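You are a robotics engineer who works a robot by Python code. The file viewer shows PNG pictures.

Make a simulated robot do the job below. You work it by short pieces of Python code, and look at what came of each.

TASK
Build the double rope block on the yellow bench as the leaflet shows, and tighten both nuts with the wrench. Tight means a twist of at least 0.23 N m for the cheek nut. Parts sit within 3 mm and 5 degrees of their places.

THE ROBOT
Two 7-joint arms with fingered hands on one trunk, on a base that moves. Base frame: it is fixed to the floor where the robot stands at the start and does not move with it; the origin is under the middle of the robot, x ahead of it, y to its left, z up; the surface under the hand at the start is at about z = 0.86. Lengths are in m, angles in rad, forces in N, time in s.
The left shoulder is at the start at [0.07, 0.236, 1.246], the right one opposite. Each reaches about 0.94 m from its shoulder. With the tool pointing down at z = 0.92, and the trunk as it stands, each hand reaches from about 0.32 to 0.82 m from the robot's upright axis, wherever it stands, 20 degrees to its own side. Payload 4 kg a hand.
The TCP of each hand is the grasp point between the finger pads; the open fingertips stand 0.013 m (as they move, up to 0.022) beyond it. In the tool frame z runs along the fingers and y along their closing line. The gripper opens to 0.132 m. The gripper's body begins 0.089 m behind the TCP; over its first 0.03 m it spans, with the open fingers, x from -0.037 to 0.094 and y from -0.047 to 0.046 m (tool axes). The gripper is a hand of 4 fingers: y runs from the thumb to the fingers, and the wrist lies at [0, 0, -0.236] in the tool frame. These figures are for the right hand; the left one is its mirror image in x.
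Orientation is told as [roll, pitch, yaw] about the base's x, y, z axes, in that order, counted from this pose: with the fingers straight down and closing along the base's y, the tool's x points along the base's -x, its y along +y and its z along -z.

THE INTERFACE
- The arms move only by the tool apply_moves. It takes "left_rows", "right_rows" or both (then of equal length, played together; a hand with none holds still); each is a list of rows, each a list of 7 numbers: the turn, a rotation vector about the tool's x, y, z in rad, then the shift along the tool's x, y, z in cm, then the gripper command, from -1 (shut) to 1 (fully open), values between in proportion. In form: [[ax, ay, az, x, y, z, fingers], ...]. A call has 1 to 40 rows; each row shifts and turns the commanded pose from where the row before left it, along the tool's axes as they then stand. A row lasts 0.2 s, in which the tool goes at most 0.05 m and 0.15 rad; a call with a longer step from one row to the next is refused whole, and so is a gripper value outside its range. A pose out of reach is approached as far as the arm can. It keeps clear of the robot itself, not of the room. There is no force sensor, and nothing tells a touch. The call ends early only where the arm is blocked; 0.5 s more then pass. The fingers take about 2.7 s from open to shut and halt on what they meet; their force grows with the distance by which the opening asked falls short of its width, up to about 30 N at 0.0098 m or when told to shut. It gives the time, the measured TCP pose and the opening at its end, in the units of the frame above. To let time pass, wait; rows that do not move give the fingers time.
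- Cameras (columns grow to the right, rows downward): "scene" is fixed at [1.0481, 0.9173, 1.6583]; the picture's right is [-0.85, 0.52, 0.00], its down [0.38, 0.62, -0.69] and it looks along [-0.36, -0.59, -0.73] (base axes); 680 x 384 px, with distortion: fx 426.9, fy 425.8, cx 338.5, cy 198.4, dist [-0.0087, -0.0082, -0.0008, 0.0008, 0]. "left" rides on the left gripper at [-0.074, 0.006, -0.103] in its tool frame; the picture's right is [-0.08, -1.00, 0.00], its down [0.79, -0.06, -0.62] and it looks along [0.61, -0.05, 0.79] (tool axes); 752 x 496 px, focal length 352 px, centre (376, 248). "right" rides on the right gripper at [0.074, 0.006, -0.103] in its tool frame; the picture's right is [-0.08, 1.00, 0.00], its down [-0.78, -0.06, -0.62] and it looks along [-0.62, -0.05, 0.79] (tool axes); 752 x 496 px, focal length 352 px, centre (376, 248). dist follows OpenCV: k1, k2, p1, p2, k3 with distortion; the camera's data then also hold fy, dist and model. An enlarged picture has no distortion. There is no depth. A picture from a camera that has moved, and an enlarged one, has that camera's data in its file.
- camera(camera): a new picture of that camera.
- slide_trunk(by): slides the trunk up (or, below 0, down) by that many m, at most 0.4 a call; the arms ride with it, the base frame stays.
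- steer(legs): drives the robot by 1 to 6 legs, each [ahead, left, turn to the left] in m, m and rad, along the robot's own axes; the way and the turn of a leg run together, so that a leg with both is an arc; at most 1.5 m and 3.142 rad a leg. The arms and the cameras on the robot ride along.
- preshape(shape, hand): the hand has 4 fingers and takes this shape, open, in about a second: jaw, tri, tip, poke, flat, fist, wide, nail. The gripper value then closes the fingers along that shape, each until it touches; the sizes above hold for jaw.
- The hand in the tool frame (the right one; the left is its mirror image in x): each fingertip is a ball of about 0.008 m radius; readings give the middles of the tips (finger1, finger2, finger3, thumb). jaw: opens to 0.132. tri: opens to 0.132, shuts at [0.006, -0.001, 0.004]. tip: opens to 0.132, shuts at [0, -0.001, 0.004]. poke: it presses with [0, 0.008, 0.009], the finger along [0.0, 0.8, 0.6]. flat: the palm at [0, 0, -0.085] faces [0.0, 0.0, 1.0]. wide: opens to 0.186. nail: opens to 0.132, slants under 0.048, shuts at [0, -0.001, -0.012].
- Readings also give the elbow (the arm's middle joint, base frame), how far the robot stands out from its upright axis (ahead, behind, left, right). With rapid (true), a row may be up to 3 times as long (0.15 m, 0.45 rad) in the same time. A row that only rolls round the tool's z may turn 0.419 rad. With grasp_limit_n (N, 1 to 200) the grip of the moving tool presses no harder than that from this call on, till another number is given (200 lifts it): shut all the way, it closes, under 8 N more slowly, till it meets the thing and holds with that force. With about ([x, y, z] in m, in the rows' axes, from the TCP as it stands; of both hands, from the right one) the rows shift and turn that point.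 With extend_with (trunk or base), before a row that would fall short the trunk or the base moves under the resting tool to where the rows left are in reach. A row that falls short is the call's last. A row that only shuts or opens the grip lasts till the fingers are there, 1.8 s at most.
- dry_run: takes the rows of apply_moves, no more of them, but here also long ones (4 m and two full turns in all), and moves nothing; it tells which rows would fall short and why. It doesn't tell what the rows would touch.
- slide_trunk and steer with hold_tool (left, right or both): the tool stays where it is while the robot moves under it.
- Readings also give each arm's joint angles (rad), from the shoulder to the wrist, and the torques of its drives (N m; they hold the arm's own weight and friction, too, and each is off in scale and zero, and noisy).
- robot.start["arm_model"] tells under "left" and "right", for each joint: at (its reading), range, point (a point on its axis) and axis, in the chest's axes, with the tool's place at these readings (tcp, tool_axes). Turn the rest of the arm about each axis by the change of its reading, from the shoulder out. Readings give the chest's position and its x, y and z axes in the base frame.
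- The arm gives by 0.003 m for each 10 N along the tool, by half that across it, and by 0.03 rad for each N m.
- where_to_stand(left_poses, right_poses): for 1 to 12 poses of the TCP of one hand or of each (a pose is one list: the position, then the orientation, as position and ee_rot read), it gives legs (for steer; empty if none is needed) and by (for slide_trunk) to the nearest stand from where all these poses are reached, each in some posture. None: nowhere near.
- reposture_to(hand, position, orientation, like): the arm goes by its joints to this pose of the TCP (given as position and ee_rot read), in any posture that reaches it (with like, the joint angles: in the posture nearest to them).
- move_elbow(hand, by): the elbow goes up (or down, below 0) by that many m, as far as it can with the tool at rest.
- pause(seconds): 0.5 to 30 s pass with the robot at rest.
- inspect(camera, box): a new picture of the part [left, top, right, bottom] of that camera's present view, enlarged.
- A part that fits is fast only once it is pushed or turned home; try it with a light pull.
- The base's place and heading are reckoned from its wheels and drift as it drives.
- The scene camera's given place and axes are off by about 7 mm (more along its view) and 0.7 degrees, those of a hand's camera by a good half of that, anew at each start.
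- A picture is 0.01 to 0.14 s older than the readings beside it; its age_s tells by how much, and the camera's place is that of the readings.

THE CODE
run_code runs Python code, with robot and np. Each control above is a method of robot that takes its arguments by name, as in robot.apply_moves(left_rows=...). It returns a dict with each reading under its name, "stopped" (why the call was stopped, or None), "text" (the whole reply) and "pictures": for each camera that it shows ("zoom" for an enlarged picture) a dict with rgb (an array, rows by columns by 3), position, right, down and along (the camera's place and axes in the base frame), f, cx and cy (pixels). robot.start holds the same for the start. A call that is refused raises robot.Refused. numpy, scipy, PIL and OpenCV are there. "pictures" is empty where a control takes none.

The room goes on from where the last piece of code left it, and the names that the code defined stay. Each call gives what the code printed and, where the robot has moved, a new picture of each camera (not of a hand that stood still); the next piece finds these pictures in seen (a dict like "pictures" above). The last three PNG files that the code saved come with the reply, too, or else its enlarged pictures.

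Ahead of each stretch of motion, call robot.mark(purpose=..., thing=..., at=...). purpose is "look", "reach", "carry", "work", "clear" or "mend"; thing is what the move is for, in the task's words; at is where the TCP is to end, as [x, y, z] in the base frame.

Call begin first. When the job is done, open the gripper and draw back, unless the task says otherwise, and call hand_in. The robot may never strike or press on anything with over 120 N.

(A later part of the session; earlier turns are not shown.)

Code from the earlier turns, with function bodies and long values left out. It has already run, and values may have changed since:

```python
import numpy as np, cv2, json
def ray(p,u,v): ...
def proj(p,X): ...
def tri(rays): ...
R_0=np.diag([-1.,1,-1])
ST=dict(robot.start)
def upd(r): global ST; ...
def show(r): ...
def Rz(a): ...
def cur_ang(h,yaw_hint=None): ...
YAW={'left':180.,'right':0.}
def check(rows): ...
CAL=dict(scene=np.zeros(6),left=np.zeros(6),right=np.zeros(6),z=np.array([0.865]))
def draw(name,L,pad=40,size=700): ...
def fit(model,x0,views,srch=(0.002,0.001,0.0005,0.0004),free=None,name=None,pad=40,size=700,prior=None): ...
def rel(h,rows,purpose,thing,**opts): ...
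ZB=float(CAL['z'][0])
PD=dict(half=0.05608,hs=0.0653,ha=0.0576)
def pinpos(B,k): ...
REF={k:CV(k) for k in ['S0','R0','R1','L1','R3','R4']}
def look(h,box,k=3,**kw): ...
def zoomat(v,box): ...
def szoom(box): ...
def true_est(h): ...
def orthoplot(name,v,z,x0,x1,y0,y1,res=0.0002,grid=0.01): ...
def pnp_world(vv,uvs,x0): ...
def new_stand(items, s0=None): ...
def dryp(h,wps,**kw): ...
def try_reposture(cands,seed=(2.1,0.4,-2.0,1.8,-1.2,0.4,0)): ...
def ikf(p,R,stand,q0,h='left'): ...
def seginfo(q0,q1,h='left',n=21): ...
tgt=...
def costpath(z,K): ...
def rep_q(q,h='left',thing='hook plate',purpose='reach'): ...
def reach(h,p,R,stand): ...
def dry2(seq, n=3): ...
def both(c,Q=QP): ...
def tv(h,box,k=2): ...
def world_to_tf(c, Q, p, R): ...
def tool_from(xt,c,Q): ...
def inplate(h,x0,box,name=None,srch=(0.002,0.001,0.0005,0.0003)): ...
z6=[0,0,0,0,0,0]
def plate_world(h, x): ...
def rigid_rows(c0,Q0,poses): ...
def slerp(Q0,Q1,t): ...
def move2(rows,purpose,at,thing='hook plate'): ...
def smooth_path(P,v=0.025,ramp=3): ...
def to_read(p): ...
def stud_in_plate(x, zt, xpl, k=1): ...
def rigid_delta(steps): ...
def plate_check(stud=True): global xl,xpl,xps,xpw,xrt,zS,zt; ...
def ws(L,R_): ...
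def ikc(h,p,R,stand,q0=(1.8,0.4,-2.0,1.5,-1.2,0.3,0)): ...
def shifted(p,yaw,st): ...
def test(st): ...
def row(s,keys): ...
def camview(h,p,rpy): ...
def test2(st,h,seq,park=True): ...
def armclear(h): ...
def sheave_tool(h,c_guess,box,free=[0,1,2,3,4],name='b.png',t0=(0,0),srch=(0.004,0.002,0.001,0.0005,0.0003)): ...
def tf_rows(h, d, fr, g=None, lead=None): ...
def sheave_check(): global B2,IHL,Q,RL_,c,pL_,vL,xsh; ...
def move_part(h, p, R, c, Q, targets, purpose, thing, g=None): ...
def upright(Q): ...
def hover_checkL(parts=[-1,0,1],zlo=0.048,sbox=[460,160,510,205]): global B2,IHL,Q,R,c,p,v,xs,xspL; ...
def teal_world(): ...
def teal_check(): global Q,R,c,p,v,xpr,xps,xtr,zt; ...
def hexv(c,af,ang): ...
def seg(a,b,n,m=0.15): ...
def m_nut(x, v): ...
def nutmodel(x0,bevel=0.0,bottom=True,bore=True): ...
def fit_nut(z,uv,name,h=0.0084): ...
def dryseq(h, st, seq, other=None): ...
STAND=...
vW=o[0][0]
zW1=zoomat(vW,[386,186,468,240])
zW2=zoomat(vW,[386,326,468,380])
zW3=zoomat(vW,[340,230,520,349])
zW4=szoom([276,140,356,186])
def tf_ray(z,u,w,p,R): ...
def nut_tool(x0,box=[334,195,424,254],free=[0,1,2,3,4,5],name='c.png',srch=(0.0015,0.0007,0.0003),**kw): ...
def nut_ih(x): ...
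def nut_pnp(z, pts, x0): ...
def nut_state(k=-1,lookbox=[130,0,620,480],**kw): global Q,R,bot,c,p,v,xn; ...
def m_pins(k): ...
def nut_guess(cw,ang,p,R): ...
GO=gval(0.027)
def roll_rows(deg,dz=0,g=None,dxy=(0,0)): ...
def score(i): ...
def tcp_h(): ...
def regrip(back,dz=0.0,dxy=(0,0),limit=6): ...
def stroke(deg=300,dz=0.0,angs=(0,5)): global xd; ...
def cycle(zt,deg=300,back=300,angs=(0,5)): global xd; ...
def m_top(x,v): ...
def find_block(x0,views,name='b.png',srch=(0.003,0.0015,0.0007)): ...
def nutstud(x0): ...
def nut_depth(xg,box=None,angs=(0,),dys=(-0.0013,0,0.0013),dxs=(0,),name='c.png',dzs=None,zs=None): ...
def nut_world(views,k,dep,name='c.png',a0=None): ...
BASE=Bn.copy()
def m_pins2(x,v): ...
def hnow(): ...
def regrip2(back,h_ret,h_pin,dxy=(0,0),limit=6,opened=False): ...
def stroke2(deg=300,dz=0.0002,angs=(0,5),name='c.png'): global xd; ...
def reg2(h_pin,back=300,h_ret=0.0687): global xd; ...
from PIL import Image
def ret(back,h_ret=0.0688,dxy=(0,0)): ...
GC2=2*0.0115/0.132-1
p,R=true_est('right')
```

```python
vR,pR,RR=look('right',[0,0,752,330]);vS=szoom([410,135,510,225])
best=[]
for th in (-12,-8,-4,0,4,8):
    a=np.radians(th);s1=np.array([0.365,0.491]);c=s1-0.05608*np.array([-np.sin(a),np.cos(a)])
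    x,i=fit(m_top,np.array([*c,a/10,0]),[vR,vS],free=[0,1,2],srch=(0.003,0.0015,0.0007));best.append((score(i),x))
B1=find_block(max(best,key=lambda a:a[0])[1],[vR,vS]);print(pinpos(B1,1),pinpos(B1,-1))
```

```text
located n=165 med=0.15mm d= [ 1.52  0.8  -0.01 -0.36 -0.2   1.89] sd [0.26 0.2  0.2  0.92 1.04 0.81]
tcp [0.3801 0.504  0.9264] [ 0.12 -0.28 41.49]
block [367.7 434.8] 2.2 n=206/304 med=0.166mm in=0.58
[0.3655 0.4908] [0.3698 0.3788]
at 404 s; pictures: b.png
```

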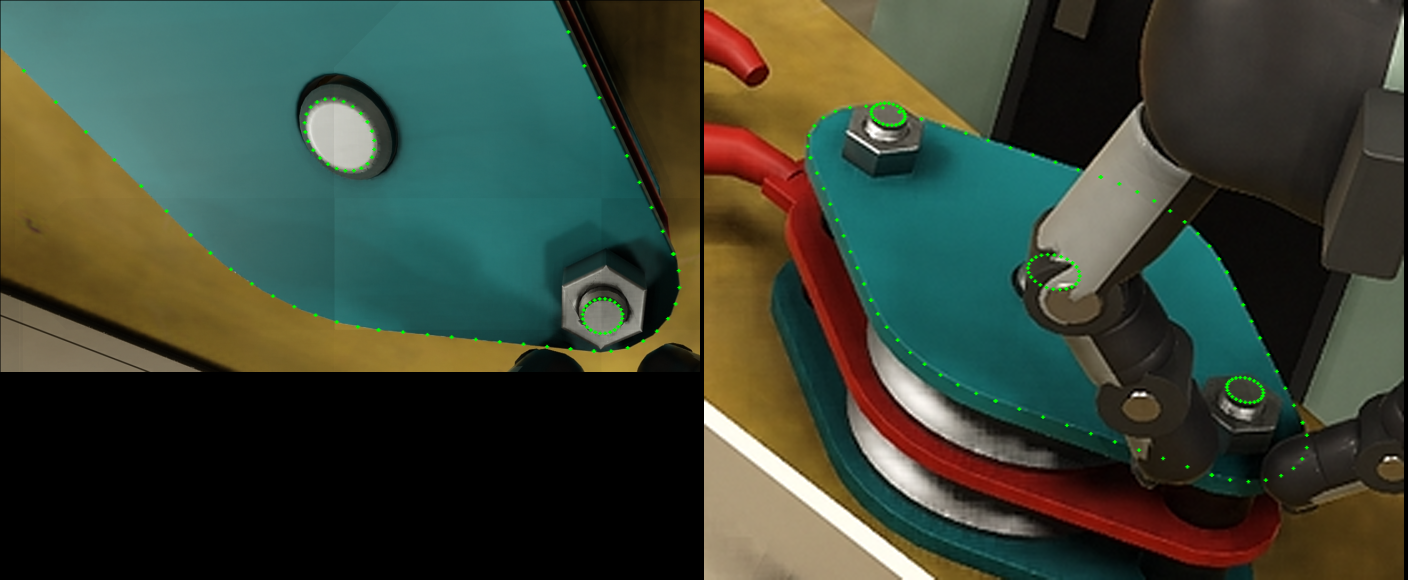

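```python
a=np.radians(52)
d=R_0@np.array([-0.0190,-0.0001,0])
rows=[[0,0,0,0,0,-0.45,GO],z6+[GO]]
Q=np.eye(3)
for f in (0.25,0.4,0.35):
    rows.append([0,0,-a*f,*(Q.T@d*f*100),GO]);Q=Q@Rz(-a*f)
r=rel('right',rows,'mend','nut',grasp_limit_n=5)
xd=nut_depth([0,0,0,-0.0035,np.radians(30)/10],name='a.png',angs=(-10,0,10),dxs=(-0.0015,0,0.0015));print(hnow())
```

```text
Traceback (most recent call last):
  File "code214", line 7, in <module>
    r=rel('right',rows,'mend','nut',grasp_limit_n=5)
  File "code33", line 6, in rel
    r=upd(robot.apply_moves(**{h+'_rows':[[float(a) for a in w] for w in rows]},**opts));GRIP[h]=rows[-1][6];YAW[h]=cur_ang(h,YAW[h]-np.degrees(sum(w[2] for w in rows)))[2]
          ~~~~~~~~~~~~~~~~~^^^^^^^^^^^^^^^^^^^^^^^^^^^^^^^^^^^^^^^^^^^^^^^^^^^^^^^^^^^^
Refused: row 3 steps farther than a row can; nothing moved
at 404 s; pictures: scene
```

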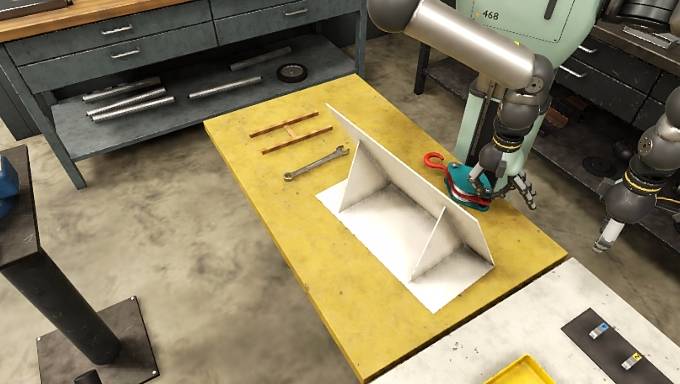

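```python
d=R_0@np.array([-0.0190,-0.0001,0])
rows=[[0,0,0,0,0,-0.45,GO],z6+[GO],[0,0,0,*(d*60),GO],[0,0,0,*(d*40),GO]]+roll_rows(-52,0,GO)
r=rel('right',rows,'mend','nut',grasp_limit_n=5)
xd=nut_depth([0,0,0,-0.0035,np.radians(30)/10],name='a.png',angs=(-10,0,10),dxs=(-0.0015,0,0.0015));print(hnow())
```

```text
left [0.3204 0.744  0.9798] [ -0.06  -0.06 113.16] gap 0.0385 q [2.042, 1.185, -2.251, 2.271, -1.279, -0.024, -0.578] elb [0.0779, 0.8635, 1.376]
right [0.3594 0.4903 0.9294] [-0.06  0.06 93.91] gap 0.0272 q [1.744, -0.178, -1.976, 1.946, -1.105, 0.003, 0.887] elb [0.5399, 0.3146, 1.3706]
t 406.4 stopped None chest [0.1172, 0.2828, 1.3265] base [0.1145, 0.2773, 0.437]
[[0.0222, 0.0996, -0.0088], [0.0, 0.0223, 0.0049], [-0.0231, 0.1028, -0.0125], [-0.0007, -0.0241, 0.0043]]
axis [ 1.39 -2.69] top z -5.47 nut top over stud top -3.44 ang 29.8 n=71/80 med=0.043mm in=1.00 -> gap to cheek 0.66 world ang 3.7
0.06732293716849946
at 406 s; pictures: scene, right, a.png
```

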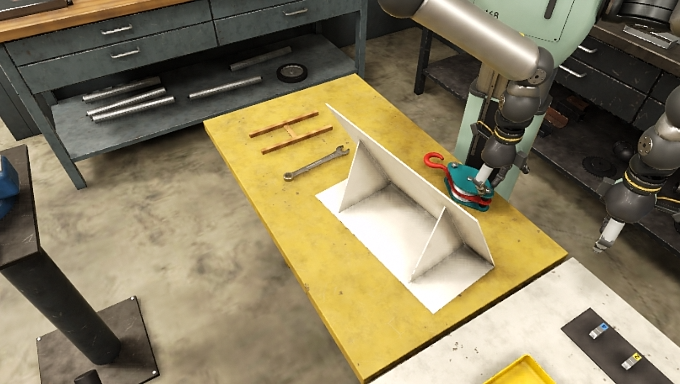

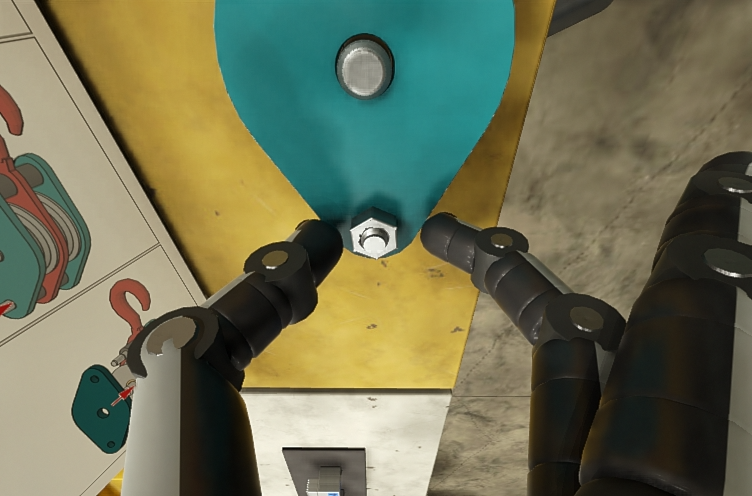

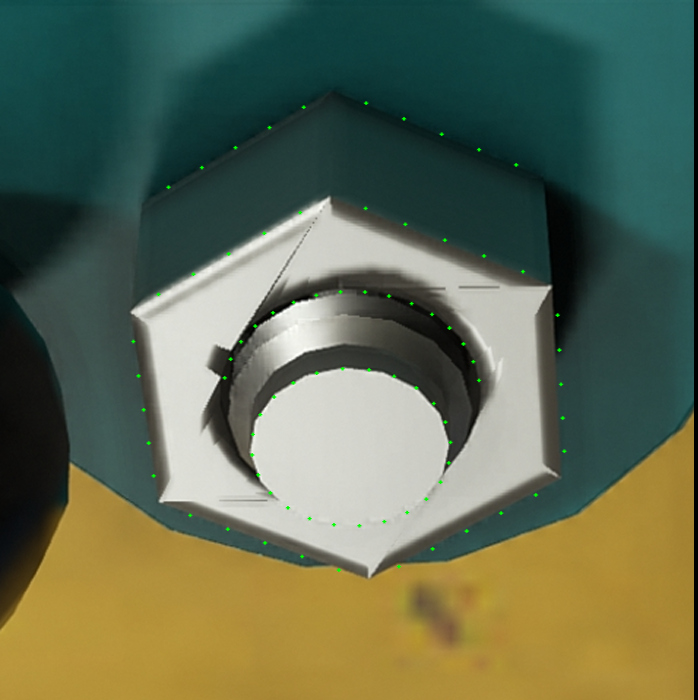

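```python
r=rel('right',[[0,0,0,*[float(u) for u in R_0@np.array([0.0014,-0.0022,0.0])*100],GO],z6+[GC2]]+roll_rows(60,0.0,GC2),'work','nut',grasp_limit_n=5)
xd=nut_depth([0,0,0,-0.0037,np.radians(31)/10],angs=(0,10,20,30));print(hnow())
```

```text
left [0.3203 0.744  0.98  ] [ -0.06  -0.06 113.16] gap 0.0385 q [2.066, 1.185, -2.257, 2.276, -1.286, -0.01, -0.572] elb [0.0783, 0.8661, 1.3755]
right [0.3608 0.4927 0.9327] [ 0.57  0.06 33.35] gap 0.0132 q [1.653, -0.127, -1.878, 1.936, -1.234, -0.038, 1.894] elb [0.5555, 0.3039, 1.3387]
t 408.5 stopped None chest [0.1164, 0.2819, 1.3205] base [0.1144, 0.2773, 0.437]
[[0.0227, 0.0882, -0.0009], [-0.0005, 0.0096, 0.0042], [-0.0227, 0.0871, -0.0016], [-0.0004, -0.0125, 0.0013]]
axis [ 0.53 -1.36] top z -8.97 nut top over stud top -3.65 ang 56.3 n=59/85 med=0.031mm in=1.00 -> gap to cheek 0.45 world ang 29.7
0.07062293716849943
at 408 s; pictures: scene, right, c.png
```

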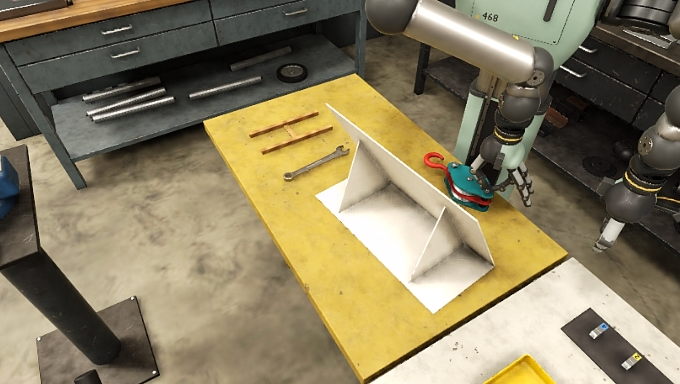

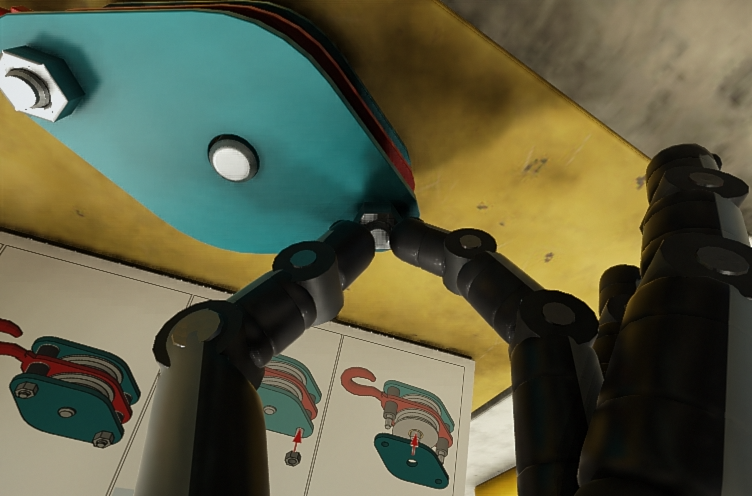

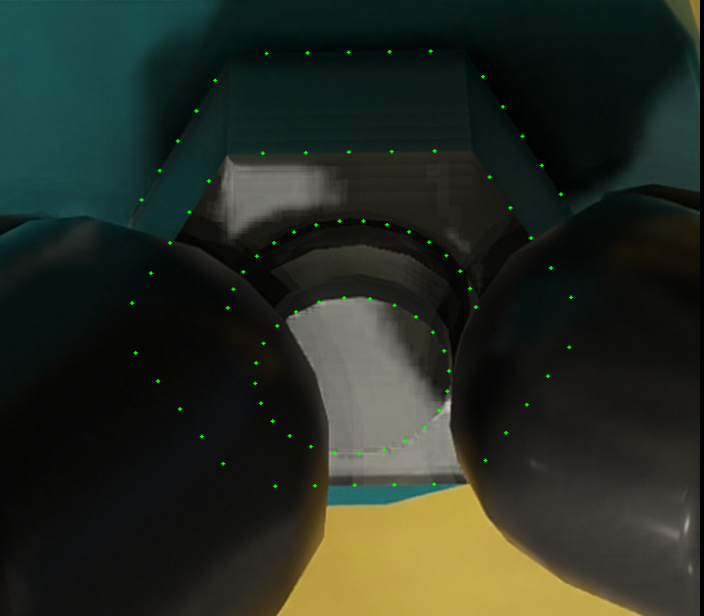

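```python
r=rel('right',roll_rows(55,0.0005,GC2),'work','nut',grasp_limit_n=5)
xd=nut_depth([0,-0.001,0,-0.0037,np.radians(31)/10],angs=(0,10,20,30,40,50));print(hnow())
```

```text
left [0.3203 0.7436 0.9801] [ -0.06  -0.06 113.16] gap 0.0385 q [2.044, 1.189, -2.239, 2.274, -1.29, -0.017, -0.576] elb [0.0762, 0.8634, 1.3764]
right [0.3608 0.4929 0.9314] [  0.4    0.46 -21.49] gap 0.0111 q [1.614, -0.117, -1.855, 1.93, -1.274, -0.066, 2.841] elb [0.5599, 0.3007, 1.3302]
t 409.6 stopped None chest [0.1169, 0.2818, 1.3227] base [0.1145, 0.2772, 0.437]
[[0.0233, 0.1023, -0.011], [0.0001, 0.012, 0.0039], [-0.0228, 0.1005, -0.0113], [-0.0002, -0.0158, 0.0041]]
axis [0.24 0.33] top z -7.75 nut top over stud top -3.73 ang 36.1 n=61/85 med=0.046mm in=1.00 -> gap to cheek 0.37 world ang 14.7
0.06932293716849947
at 410 s; pictures: scene, right, c.png
```

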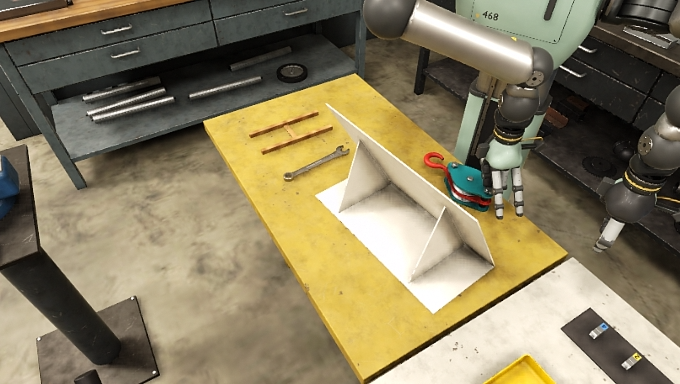

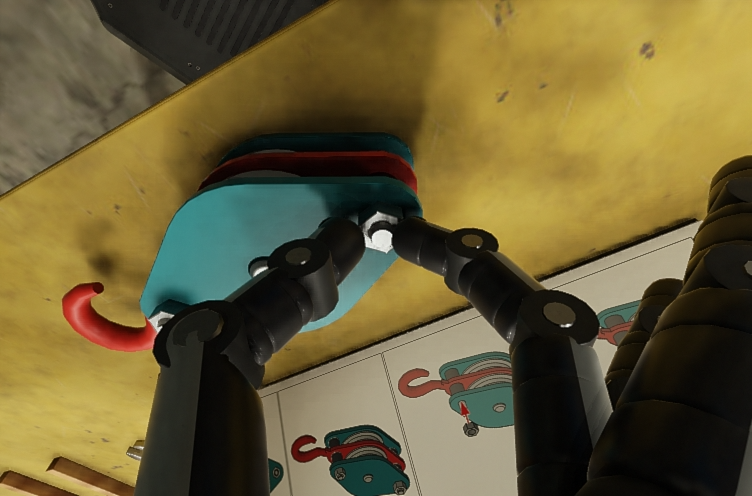

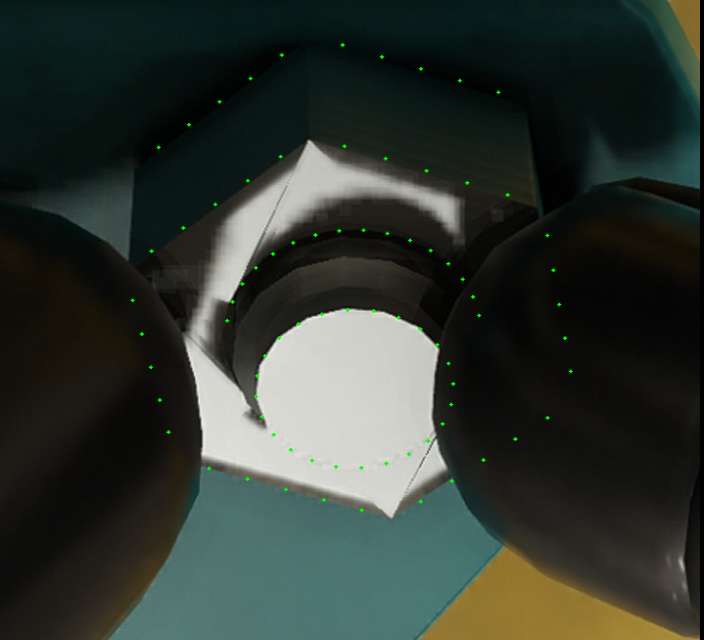

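```python
Image.fromarray(zW1['rgb']).save('a.png');Image.fromarray(zW2['rgb']).save('b.png');Image.fromarray(zW4['rgb']).save('c.png')
print(zW2['position'],zW2['f'],zW4['position'],zW4['f'],list(REF))
```

```text
[0.8772 0.1802 1.0991] 3232.3 [1.0523 0.9175 1.6541] 3559.1 ['S0', 'R0', 'R1', 'L1', 'R3', 'R4', 'R5', 'R6', 'R7', 'R8']
at 410 s; pictures: a.png, b.png, c.png
```

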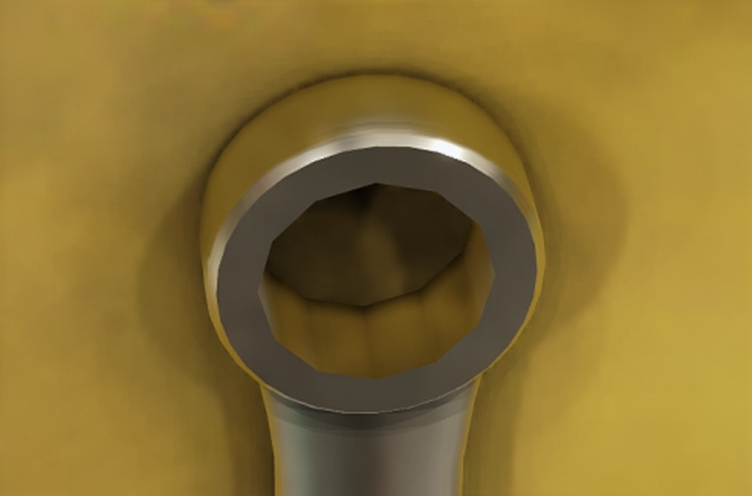

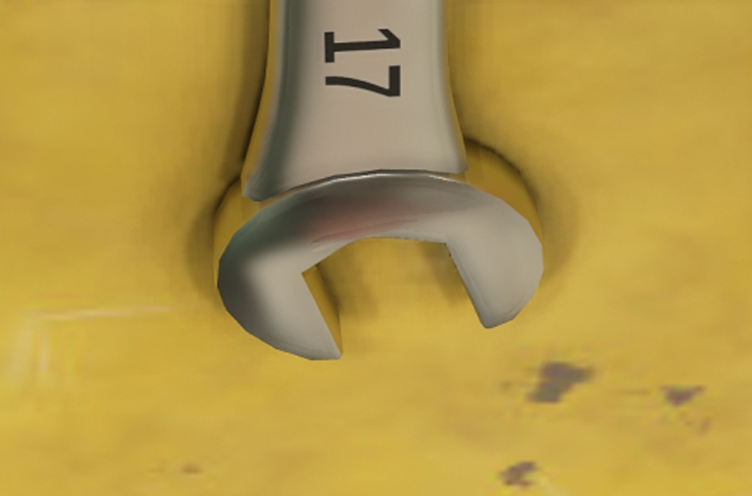

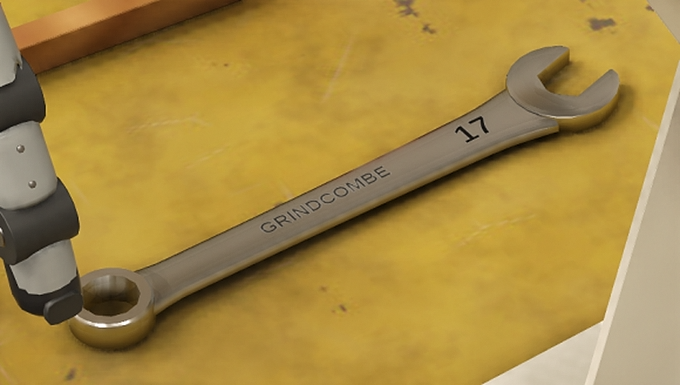

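```python
A=[(341,357),(303,273),(446,243),(485,327)];Bs=[(569,47),(537,77),(578,98),(612,69)]
for order in (Bs,Bs[::-1]):
    for a,b in zip(A,order):
        X,e=tri([ray(zW2,*a),ray(zW4,*b)]);print(np.round((X-[0,0,ZB])*1000,1),np.round(np.array(e)*1000,2))
    print()
X,e=tri([ray(zW1,376,281),ray(zW4,111,294)]);print('ring',np.round((X-[0,0,ZB])*1000,1),e)
X,e=tri([ray(zW2,362,62),ray(zW4,473,130)]);print('17',np.round((X-[0,0,ZB])*1000,1),e)
Image.fromarray(zW3['rgb']).save('a.png')
orthoplot('b.png',vW,ZB+0.008,0.52,0.76,0.095,0.175,res=0.0002)
orthoplot('c.png',zW4,ZB+0.008,0.52,0.76,0.095,0.175,res=0.0002)
```

```text
[549.5 129.6  21.9] [2.76 2.76]
[565.9 135.6  21.4] [1.97 1.97]
[535.4 115.   -9.9] [2.9 2.9]
[516.9 107.9 -10.2] [2.71 2.71]

[530.3 127.8   6.2] [0. 0.]
[548.  134.    6.2] [0.43 0.43]
[554.3 117.7   6.4] [0.3 0.3]
[537.1 110.9   6.7] [0.27 0.27]

ring [730.4 142.5  11.1] [0.00041465218488584855, 0.00041465218488602977]
17 [587.7 130.5   6.9] [9.649885580461318e-05, 9.649885580475735e-05]
at 410 s; pictures: a.png, b.png, c.png
```

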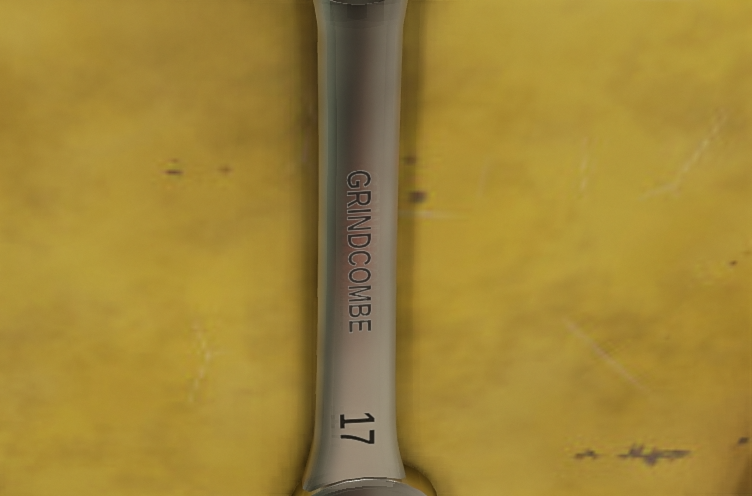

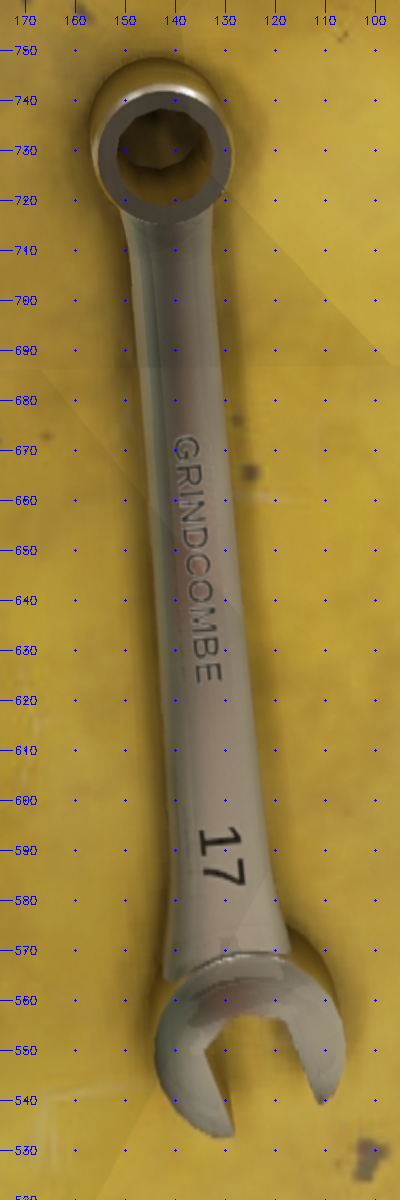

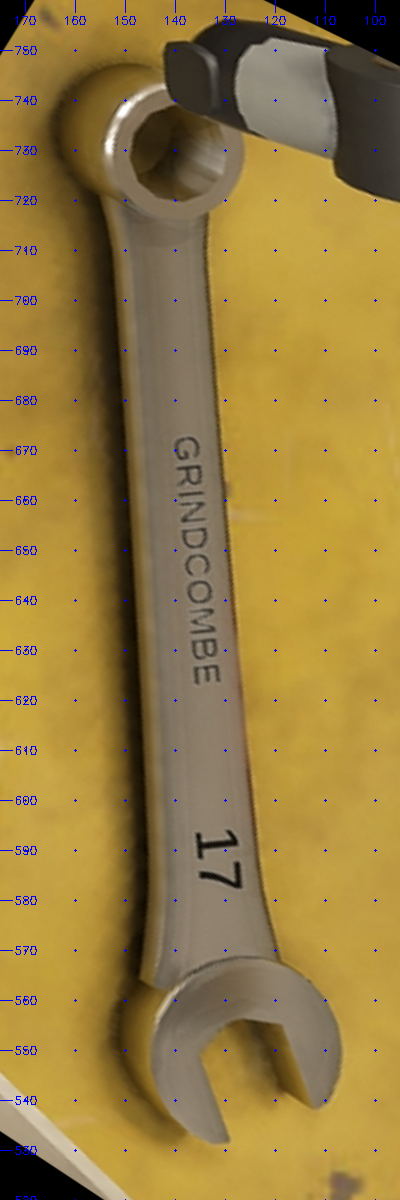

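```python
n1=pinpos(B1,-1);zw=ZB+0.051
def wp(az,n=n1,L=0.097): return (n[0]+L*np.cos(np.radians(az)),n[1]+L*np.sin(np.radians(az)),zw,az-180)
for st in [(0,0.225,0,0),(-0.03,0.225,0,0),(-0.02,0.25,0.1,0),(-0.03,0.2,0.1,0)]:
    dryseq('right',st,[(0.33,0.32,1.0,185),(0.45,0.13,0.98,185),(0.642,0.135,0.95,185),(0.642,0.135,0.858,185),(0.642,0.135,0.93,185),(0.45,0.15,0.93,130),wp(310),wp(280),wp(250),wp(220),wp(220,L=0.135)])
    dryseq('left',st,[(0.368,0.5,0.98,92),(0.368,0.435,0.893,92),(0.368,0.435,0.893,0),(0.368,0.435,0.893,-100)])
```

```text
(0, 0.225, 0, 0) 13 every row is in reach
(0, 0.225, 0, 0) 4 left hand would fall short: row 4 (row 4: joint 3, 7 at its end (1 is at the shoulder); short by 0.002 m and 0.401 rad; another posture of the arm reaches the last pose; with extend_with the robot looks for a place from which the rows are in reach)
(-0.03, 0.225, 0, 0) 13 every row is in reach
(-0.03, 0.225, 0, 0) 4 left hand would fall short: row 4 (row 4: joint 3, 7 at its end (1 is at the shoulder); short by 0.002 m and 0.454 rad; another posture of the arm reaches the last pose; with extend_with the robot looks for a place from which the rows are in reach)
(-0.02, 0.25, 0.1, 0) 13 every row is in reach
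(-0.02, 0.25, 0.1, 0) 4 left hand would fall short: row 4 (row 4: joint 3, 7 at its end (1 is at the shoulder); short by 0.002 m and 0.349 rad; another posture of the arm reaches the last pose; with extend_with the robot looks for a place from which the rows are in reach)
(-0.03, 0.2, 0.1, 0) 13 every row is in reach
(-0.03, 0.2, 0.1, 0) 4 left hand would fall short: row 4 (row 4: joint 3, 7 at its end (1 is at the shoulder); short by 0.001 m and 0.524 rad; another posture of the arm reaches the last pose; with extend_with the robot looks for a place from which the rows are in reach)
at 410 s; pictures: scene
```

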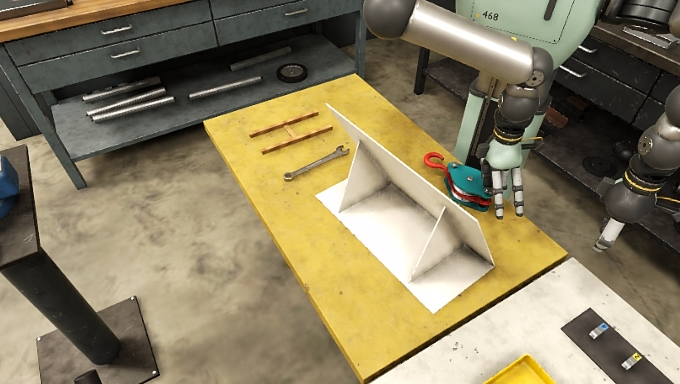

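```python
C0=np.array([0.372,0.440]);TH0=2.2
def two(st,seq):
    out=[]
    for s in seq:
        out.append({h:shifted(np.array(s[h][:3]),s[h][3],st) for h in s})
    t=dry2(out,n=1);print(st,len(seq),t.split('\n')[0][:500])
def cfg(phi,k,relang,L=0.097):
    ax=90+TH0+phi+(180 if k<0 else 0);n=C0+0.05608*np.array([np.cos(np.radians(ax)),np.sin(np.radians(ax))])
    return {'left':(*C0,ZB+0.031,90+TH0+phi),'right':wp(ax+relang,n,L)}
pre=[{'right':(0.33,0.32,1.0,50)},{'right':(0.4,0.2,1.0,130),'left':(0.368,0.5,0.98,92)}]
for st in [(0,0.225,0,0),(-0.02,0.25,0.1,0)]:
    two(st,pre+[cfg(-20,-1,48,0.13)]+[cfg(-20,-1,a) for a in (48,30,0,-30,-45,-55,-65,-75)])
    two(st,pre+[{'left':(*C0,ZB+0.031,10)},cfg(-160,1,0,0.13)]+[cfg(-160,1,a) for a in (10,0,-20,-30,-45,-55,-65,-75)])
```

```text
(0, 0.225, 0, 0) 11 every row is in reach
(0, 0.225, 0, 0) 12 every row is in reach
(-0.02, 0.25, 0.1, 0) 11 every row is in reach
(-0.02, 0.25, 0.1, 0) 12 every row is in reach
at 410 s; pictures: scene
```

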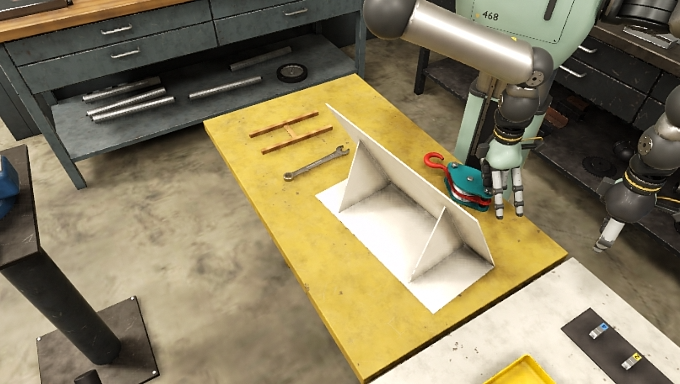

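```python
st=(0,0.225,0,0)
two(st,pre+[{'left':(*C0,ZB+0.031,10)},cfg(-160,1,0,0.13)]+[cfg(-160,1,0,L) for L in (0.097,0.087,0.077,0.067,0.057,0.047,0.03,0.01)])
two(st,pre+[cfg(-20,-1,0,0.13)]+[cfg(-20,-1,0,L) for L in (0.097,0.087,0.077,0.067,0.057,0.047,0.03,0.01)])
z2=szoom([440,80,580,230]);Image.fromarray(z2['rgb']).save('a.png')
z2=szoom([570,130,680,260]);Image.fromarray(z2['rgb']).save('b.png')
```

```text
(0, 0.225, 0, 0) 12 right hand would fall short: row 12 (row 12: the arm would meet the other arm; short by 0.015 m and 0.0 rad; another posture of the arm reaches the last pose; with extend_with the robot looks for a place from which the rows are in reach)
(0, 0.225, 0, 0) 11 right hand would fall short: row 10, 11 (row 10: the arm would meet the other arm; short by 0.012 m and 0.0 rad; another posture of the arm reaches the last pose; with extend_with the robot looks for a place from which the rows are in reach)
at 410 s; pictures: scene, a.png, b.png
```

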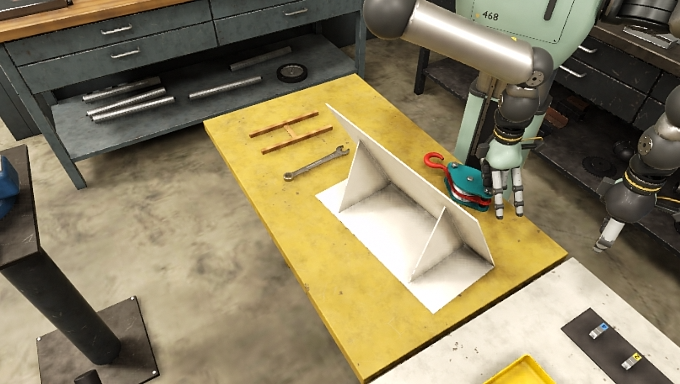

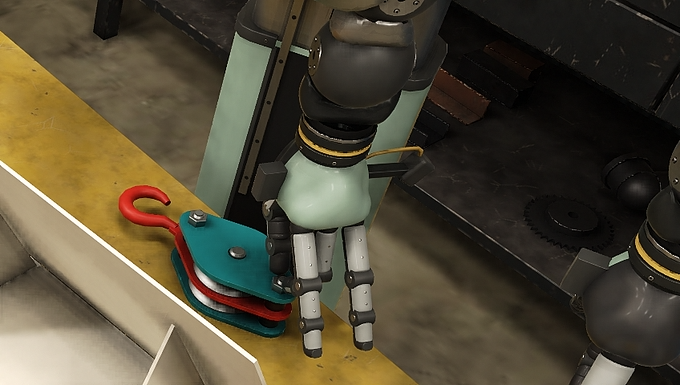

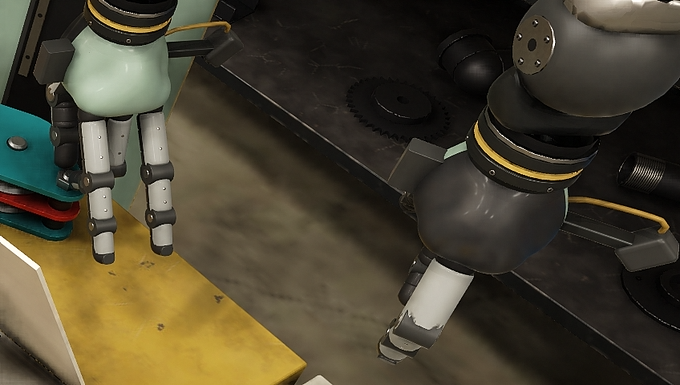

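```python
z2=szoom([480,115,550,185]);Image.fromarray(z2['rgb']).save('a.png')
p,R=true_est('right')
im=z2['rgb'].copy()
for x in np.arange(-0.08,0.101,0.02):
    for zz in np.arange(-0.2,-0.07,0.02):
        u=proj(z2,p+R@np.array([x,0,zz]));cv2.circle(im,(int(u[0]),int(u[1])),2,(255,0,0) if abs(x)>1e-6 else (0,0,255),-1)
        if abs(zz+0.2)<1e-6 or abs(zz+0.08)<1e-6: cv2.putText(im,'%d,%d'%(round(x*1000),round(zz*1000)),(int(u[0])-20,int(u[1])-5),0,0.33,(255,255,0),1)
Image.fromarray(cv2.resize(im,None,fx=1.6,fy=1.6)).save('a.png')
```

```text
at 410 s; pictures: a.png
```

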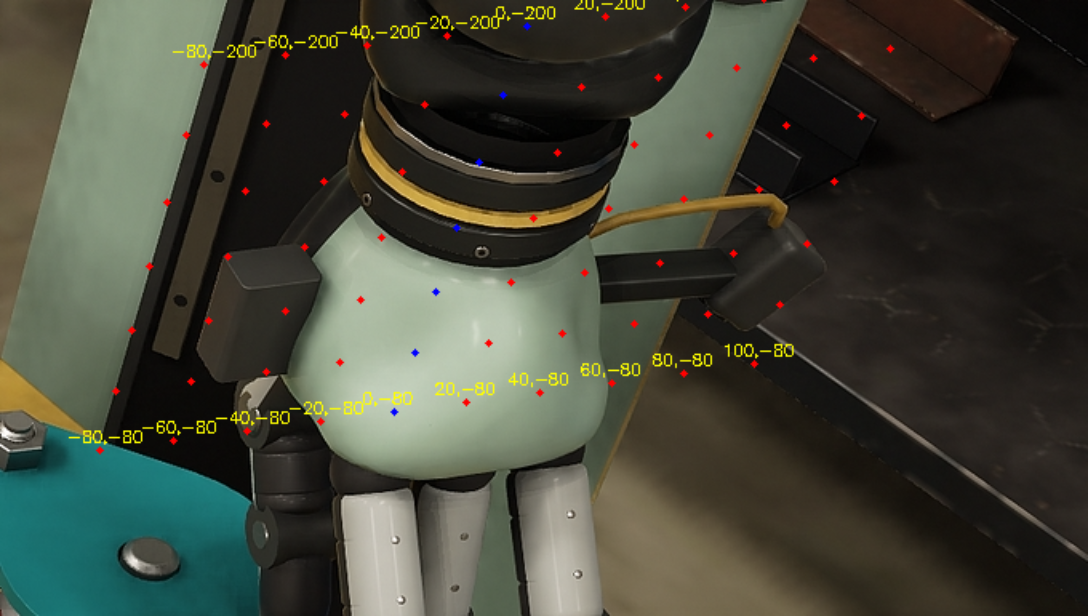

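```python
rows=[[0,0,0,0,0,-0.2,GO],[0,0,0,0,0,-1.2,GO]]+roll_rows(-231.5,-0.062,GO)
print(check({'right_rows':rows}))
r=rel('right',rows,'clear','nut')
b=ST['robot x, y, heading'];tgt=np.array([0,0.225,0.0]);th=tgt[2]-b[2]
d=Rz(-b[2])@np.array([tgt[0]-b[0],tgt[1]-b[1],0]);leg=Rz(-th/2)@d*(th/2)/np.sin(th/2);print(leg,th)
vR,pR,RR=look('right',[0,0,752,496]);vS=szoom([410,135,510,225])
B2=find_block(B1,[vR,vS]);xn2=nut_world([vR,vS],1,-0.0037,name='c.png') if False else None
```

```text
every row is in reach
Traceback (most recent call last):
  File "code224", line 3, in <module>
    r=rel('right',rows,'clear','nut')
  File "code33", line 6, in rel
    r=upd(robot.apply_moves(**{h+'_rows':[[float(a) for a in w] for w in rows]},**opts));GRIP[h]=rows[-1][6];YAW[h]=cur_ang(h,YAW[h]-np.degrees(sum(w[2] for w in rows)))[2]
          ~~~~~~~~~~~~~~~~~^^^^^^^^^^^^^^^^^^^^^^^^^^^^^^^^^^^^^^^^^^^^^^^^^^^^^^^^^^^^
Refused: row 3 steps farther than a row can; nothing moved
at 410 s; pictures: scene
```

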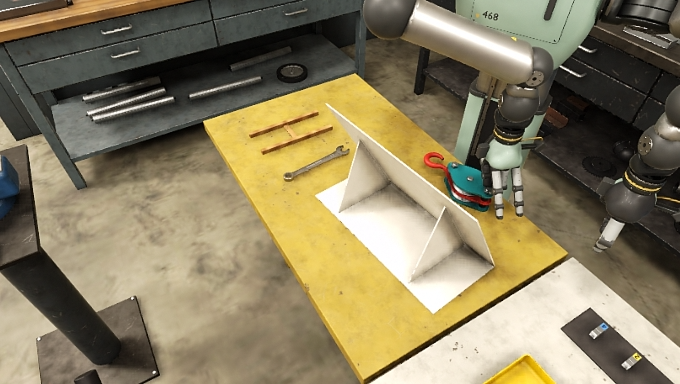

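```python
rows=[[0,0,0,0,0,-0.2,GO],[0,0,0,0,0,-1.2,GO],[0,0,-0.14,0,0,-2.5,GO],[0,0,-0.14,0,0,-2.5,GO],[0,0,-0.14,0,0,-1.2,GO]]+roll_rows(-231.5+np.degrees(0.42),0,GO)
r=rel('right',rows,'clear','nut')
vR,pR,RR=look('right',[0,0,752,496]);vS=szoom([410,135,510,225])
B2=find_block(B1,[vR,vS])
```

```text
left [0.3203 0.7439 0.9798] [ -0.06  -0.06 113.16] gap 0.0385 q [2.042, 1.189, -2.241, 2.272, -1.288, -0.021, -0.576] elb [0.0794, 0.8649, 1.3757]
right [0.3618 0.4908 1.0057] [  -0.06   -0.11 -149.71] gap 0.0264 q [2.143, -0.202, -2.014, 2.053, -0.829, 0.258, -1.009] elb [0.4949, 0.3034, 1.493]
t 413.0 stopped None chest [0.1169, 0.2818, 1.3247] base [0.1145, 0.2772, 0.437]
[[0.0231, 0.1022, -0.0121], [0.0003, 0.021, 0.0057], [-0.0228, 0.1005, -0.0113], [0.0002, -0.0228, 0.0039]]
located n=629 med=0.15mm d= [ 0.   -0.09 -2.4   1.38  0.    2.13] sd [0.17 0.12 0.06 0.32 0.62 0.18]
tcp [0.3659 0.4901 1.0055] [   0.05   -0.05 -149.71]
block [367.8 434.8] 2.0 n=263/304 med=0.188mm in=0.51
at 413 s; pictures: scene, right, b.png
```

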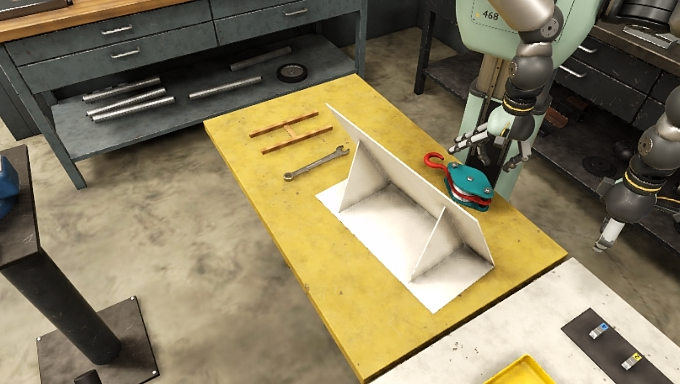

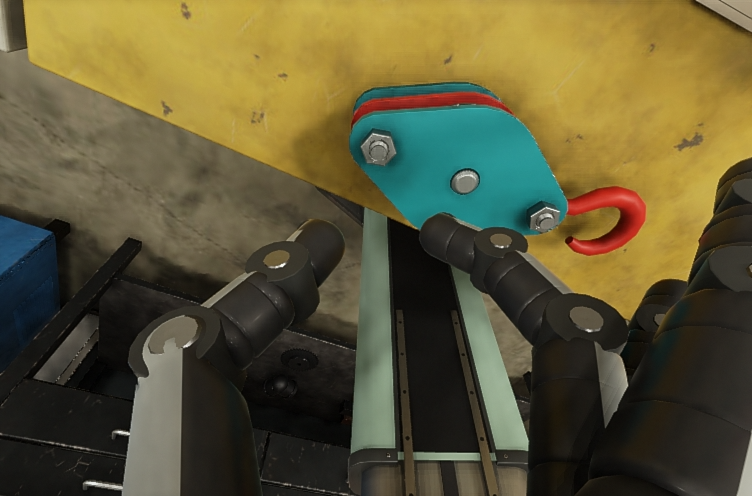

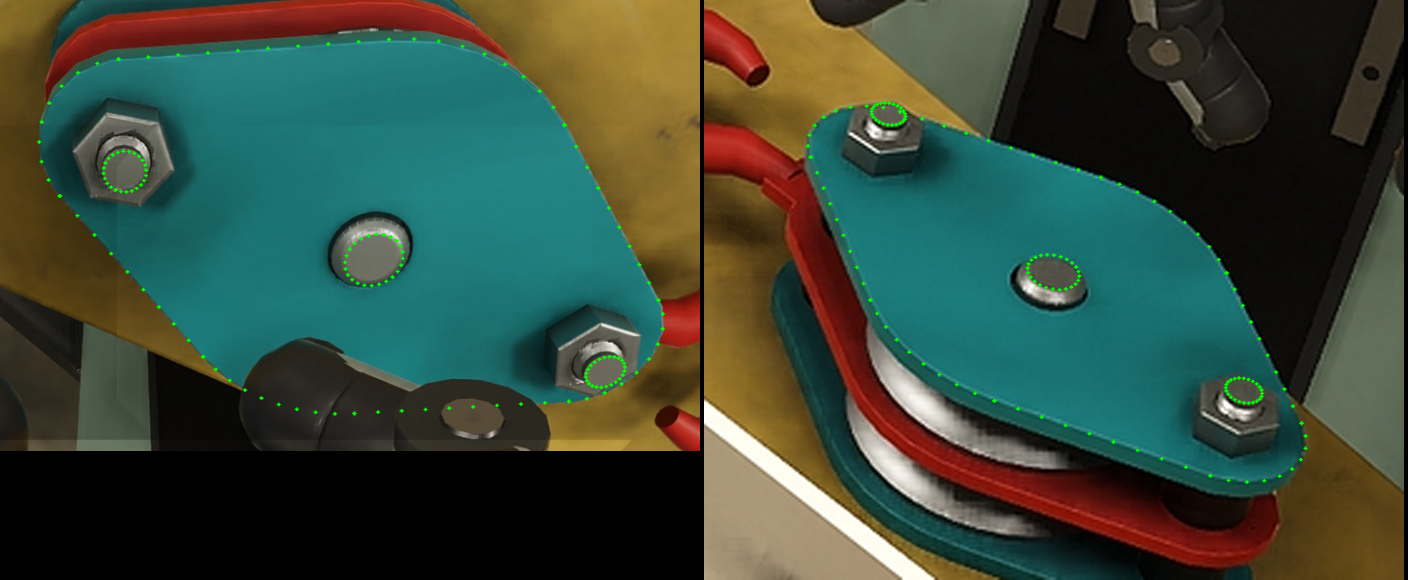

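```python
def nut_at(views,sN,dep,name='c.png',a0=range(0,60,10),zs=None):
    out=[]
    def wrap(x0):
        m=nutstud([x0[0],x0[1],x0[2]+x0[3],x0[3],x0[4]]);return lambda x,v:m([x[0],x[1],x[2]+x[3],x[3],x[4]],v)
    for a in a0:
        x0=np.array([*sN,ZB+PD['hs'] if zs is None else zs,dep,np.radians(a)/10]);x,i=fit(wrap(x0),x0,views,free=[0,1,3,4],srch=(0.001,0.0005,0.00025),prior=[.003,.003,.0008,.02]);out.append((score(i),x,i))
    _,x,i=max(out,key=lambda a:a[0]);draw(name,[(u,wrap(x)(x,u)[0]) for u in views],50,500)
    print('nut',np.round(x[:2]*1000,1),'top over stud top',round(x[3]*1000,2),'ang',round(float(np.degrees(x[4]*10))%60,1),i);return x
zn2=zoomat(vR,[320,108,440,188]) if False else None
for k,nm in ((-1,'a.png'),(1,'c.png')):
    x=nut_at([vR],pinpos(B2,k),-0.0038,name=nm);print('  relative to the block',round((np.degrees(x[4]*10)-np.degrees(B2[2]*10))%60,1))
```

```text
nut [369.9 379.3] top over stud top -3.7 ang 7.4 n=77/85 med=0.048mm in=0.86
  relative to the block 5.4
nut [366.2 491.2] top over stud top -3.62 ang 14.5 n=78/80 med=0.039mm in=0.83
  relative to the block 12.5
at 413 s; pictures: a.png, c.png
```

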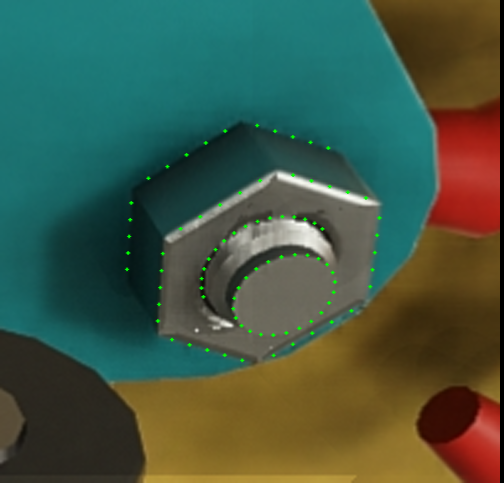

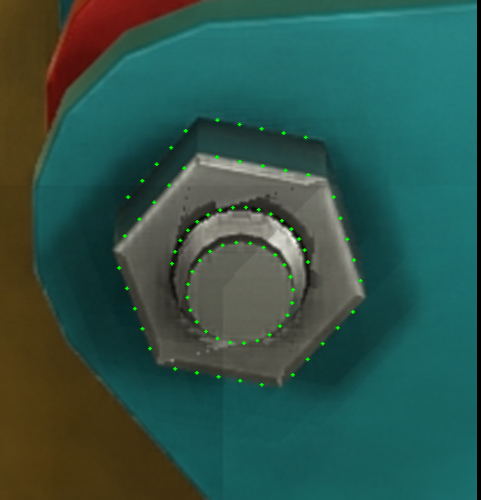

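```python
b=ST['robot x, y, heading'];tgt=np.array([0,0.225,0.0]);th=tgt[2]-b[2]
d=Rz(-b[2])@np.array([tgt[0]-b[0],tgt[1]-b[1],0]);leg=Rz(-th/2)@d*(th/2)/np.sin(th/2);print(leg,th)
robot.mark(purpose='reach',thing='wrench',at=[0.314,0.317,1.005])
r=upd(robot.steer(legs=[[float(leg[0]),float(leg[1]),float(th)]]));STAND+=1
for h in ('left','right'): YAW[h]=cur_ang(h,YAW[h]+np.degrees(th))[2]
show(r);print(YAW)
```

```text
[-0.1241 -0.0263  0.    ] -0.437
left [0.3789 0.5657 0.9804] [-0.17 -0.11 88.75] gap 0.0385 q [2.042, 1.189, -2.241, 2.274, -1.288, -0.021, -0.576] elb [0.2106, 0.7778, 1.3763]
right [0.3126 0.3182 1.0064] [  -0.06    0.06 -174.41] gap 0.0264 q [2.143, -0.202, -2.012, 2.054, -0.831, 0.257, -1.004] elb [0.3559, 0.0945, 1.494]
t 415.1 stopped None chest [0.0018, 0.2285, 1.3243] base [-0.0021, 0.2263, 0.006]
{'left': np.float64(88.75116246576451), 'right': np.float64(185.5916471621774)}
at 415 s; pictures: scene, right, left
```

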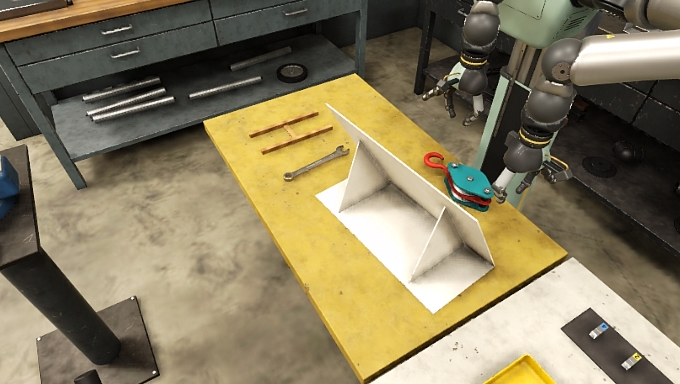

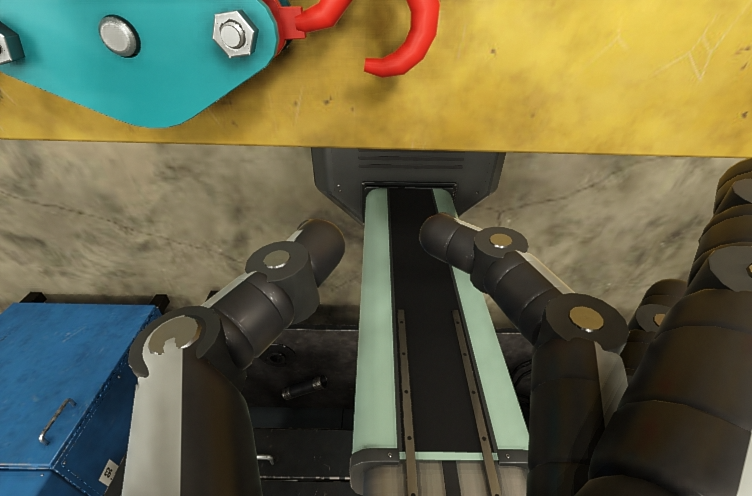

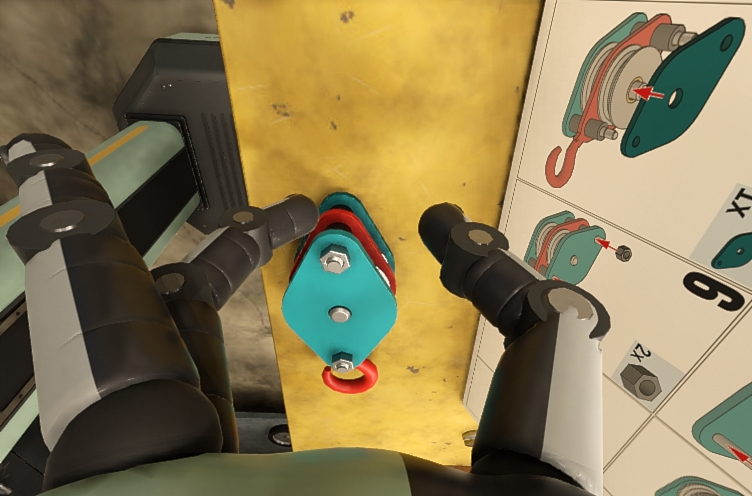

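```python
print({k:np.round(np.array(v)*1000,1) for k,v in CAL.items() if isinstance(k,tuple) and k[0]=='s'})
o=new_stand([('left',[210,0,560,330]),('right',[0,0,752,170])],s0=CAL['s',7])
vL=o[0][0];vR=o[1][0]
B3=find_block(B2,[vL,vR,szoom([410,135,510,225])])
for h in ('left','right'): print(true_est(h)[0])
```

```text
{('s', 1): array([0.6, 3.8, 5.6]), ('s', 2): array([ 0.9, -2.5, -5. ]), ('s', 3): array([ 4. , -2. , -5.9]), ('s', 4): array([ 2.4, -1.9, -7.8]), ('s', 5): array([ 5.1, -3.4, -6.7]), ('s', 6): array([ 2.9, -2.6, -7.4]), ('s', 7): array([ 3. , -1.5, -3. ])}
located n=286 med=0.15mm d= [ 3.46 -3.88 -1.06  0.15  0.06 -5.09] sd [0.34 0.23 0.17 1.02 1.32 0.6 ]
tcp [0.3858 0.5605 0.9814] [-0.19 -0.12 88.13]
located n=274 med=0.19mm d= [ 1.64 -3.24 -1.19  0.28 -0.19 -7.42] sd [0.35 0.27 0.2  1.   1.37 0.57]
tcp [0.3161 0.3131 1.0059] [  -0.07   -0.05 -175.08]
stand [  4.7031  -5.8084 -11.3539]
block [367.8 434.9] 2.1 n=313/456 med=0.157mm in=0.55
[0.3855 0.5601 0.9804]
[0.3164 0.3134 1.0064]
at 415 s; pictures: none, as the robot has not moved
```

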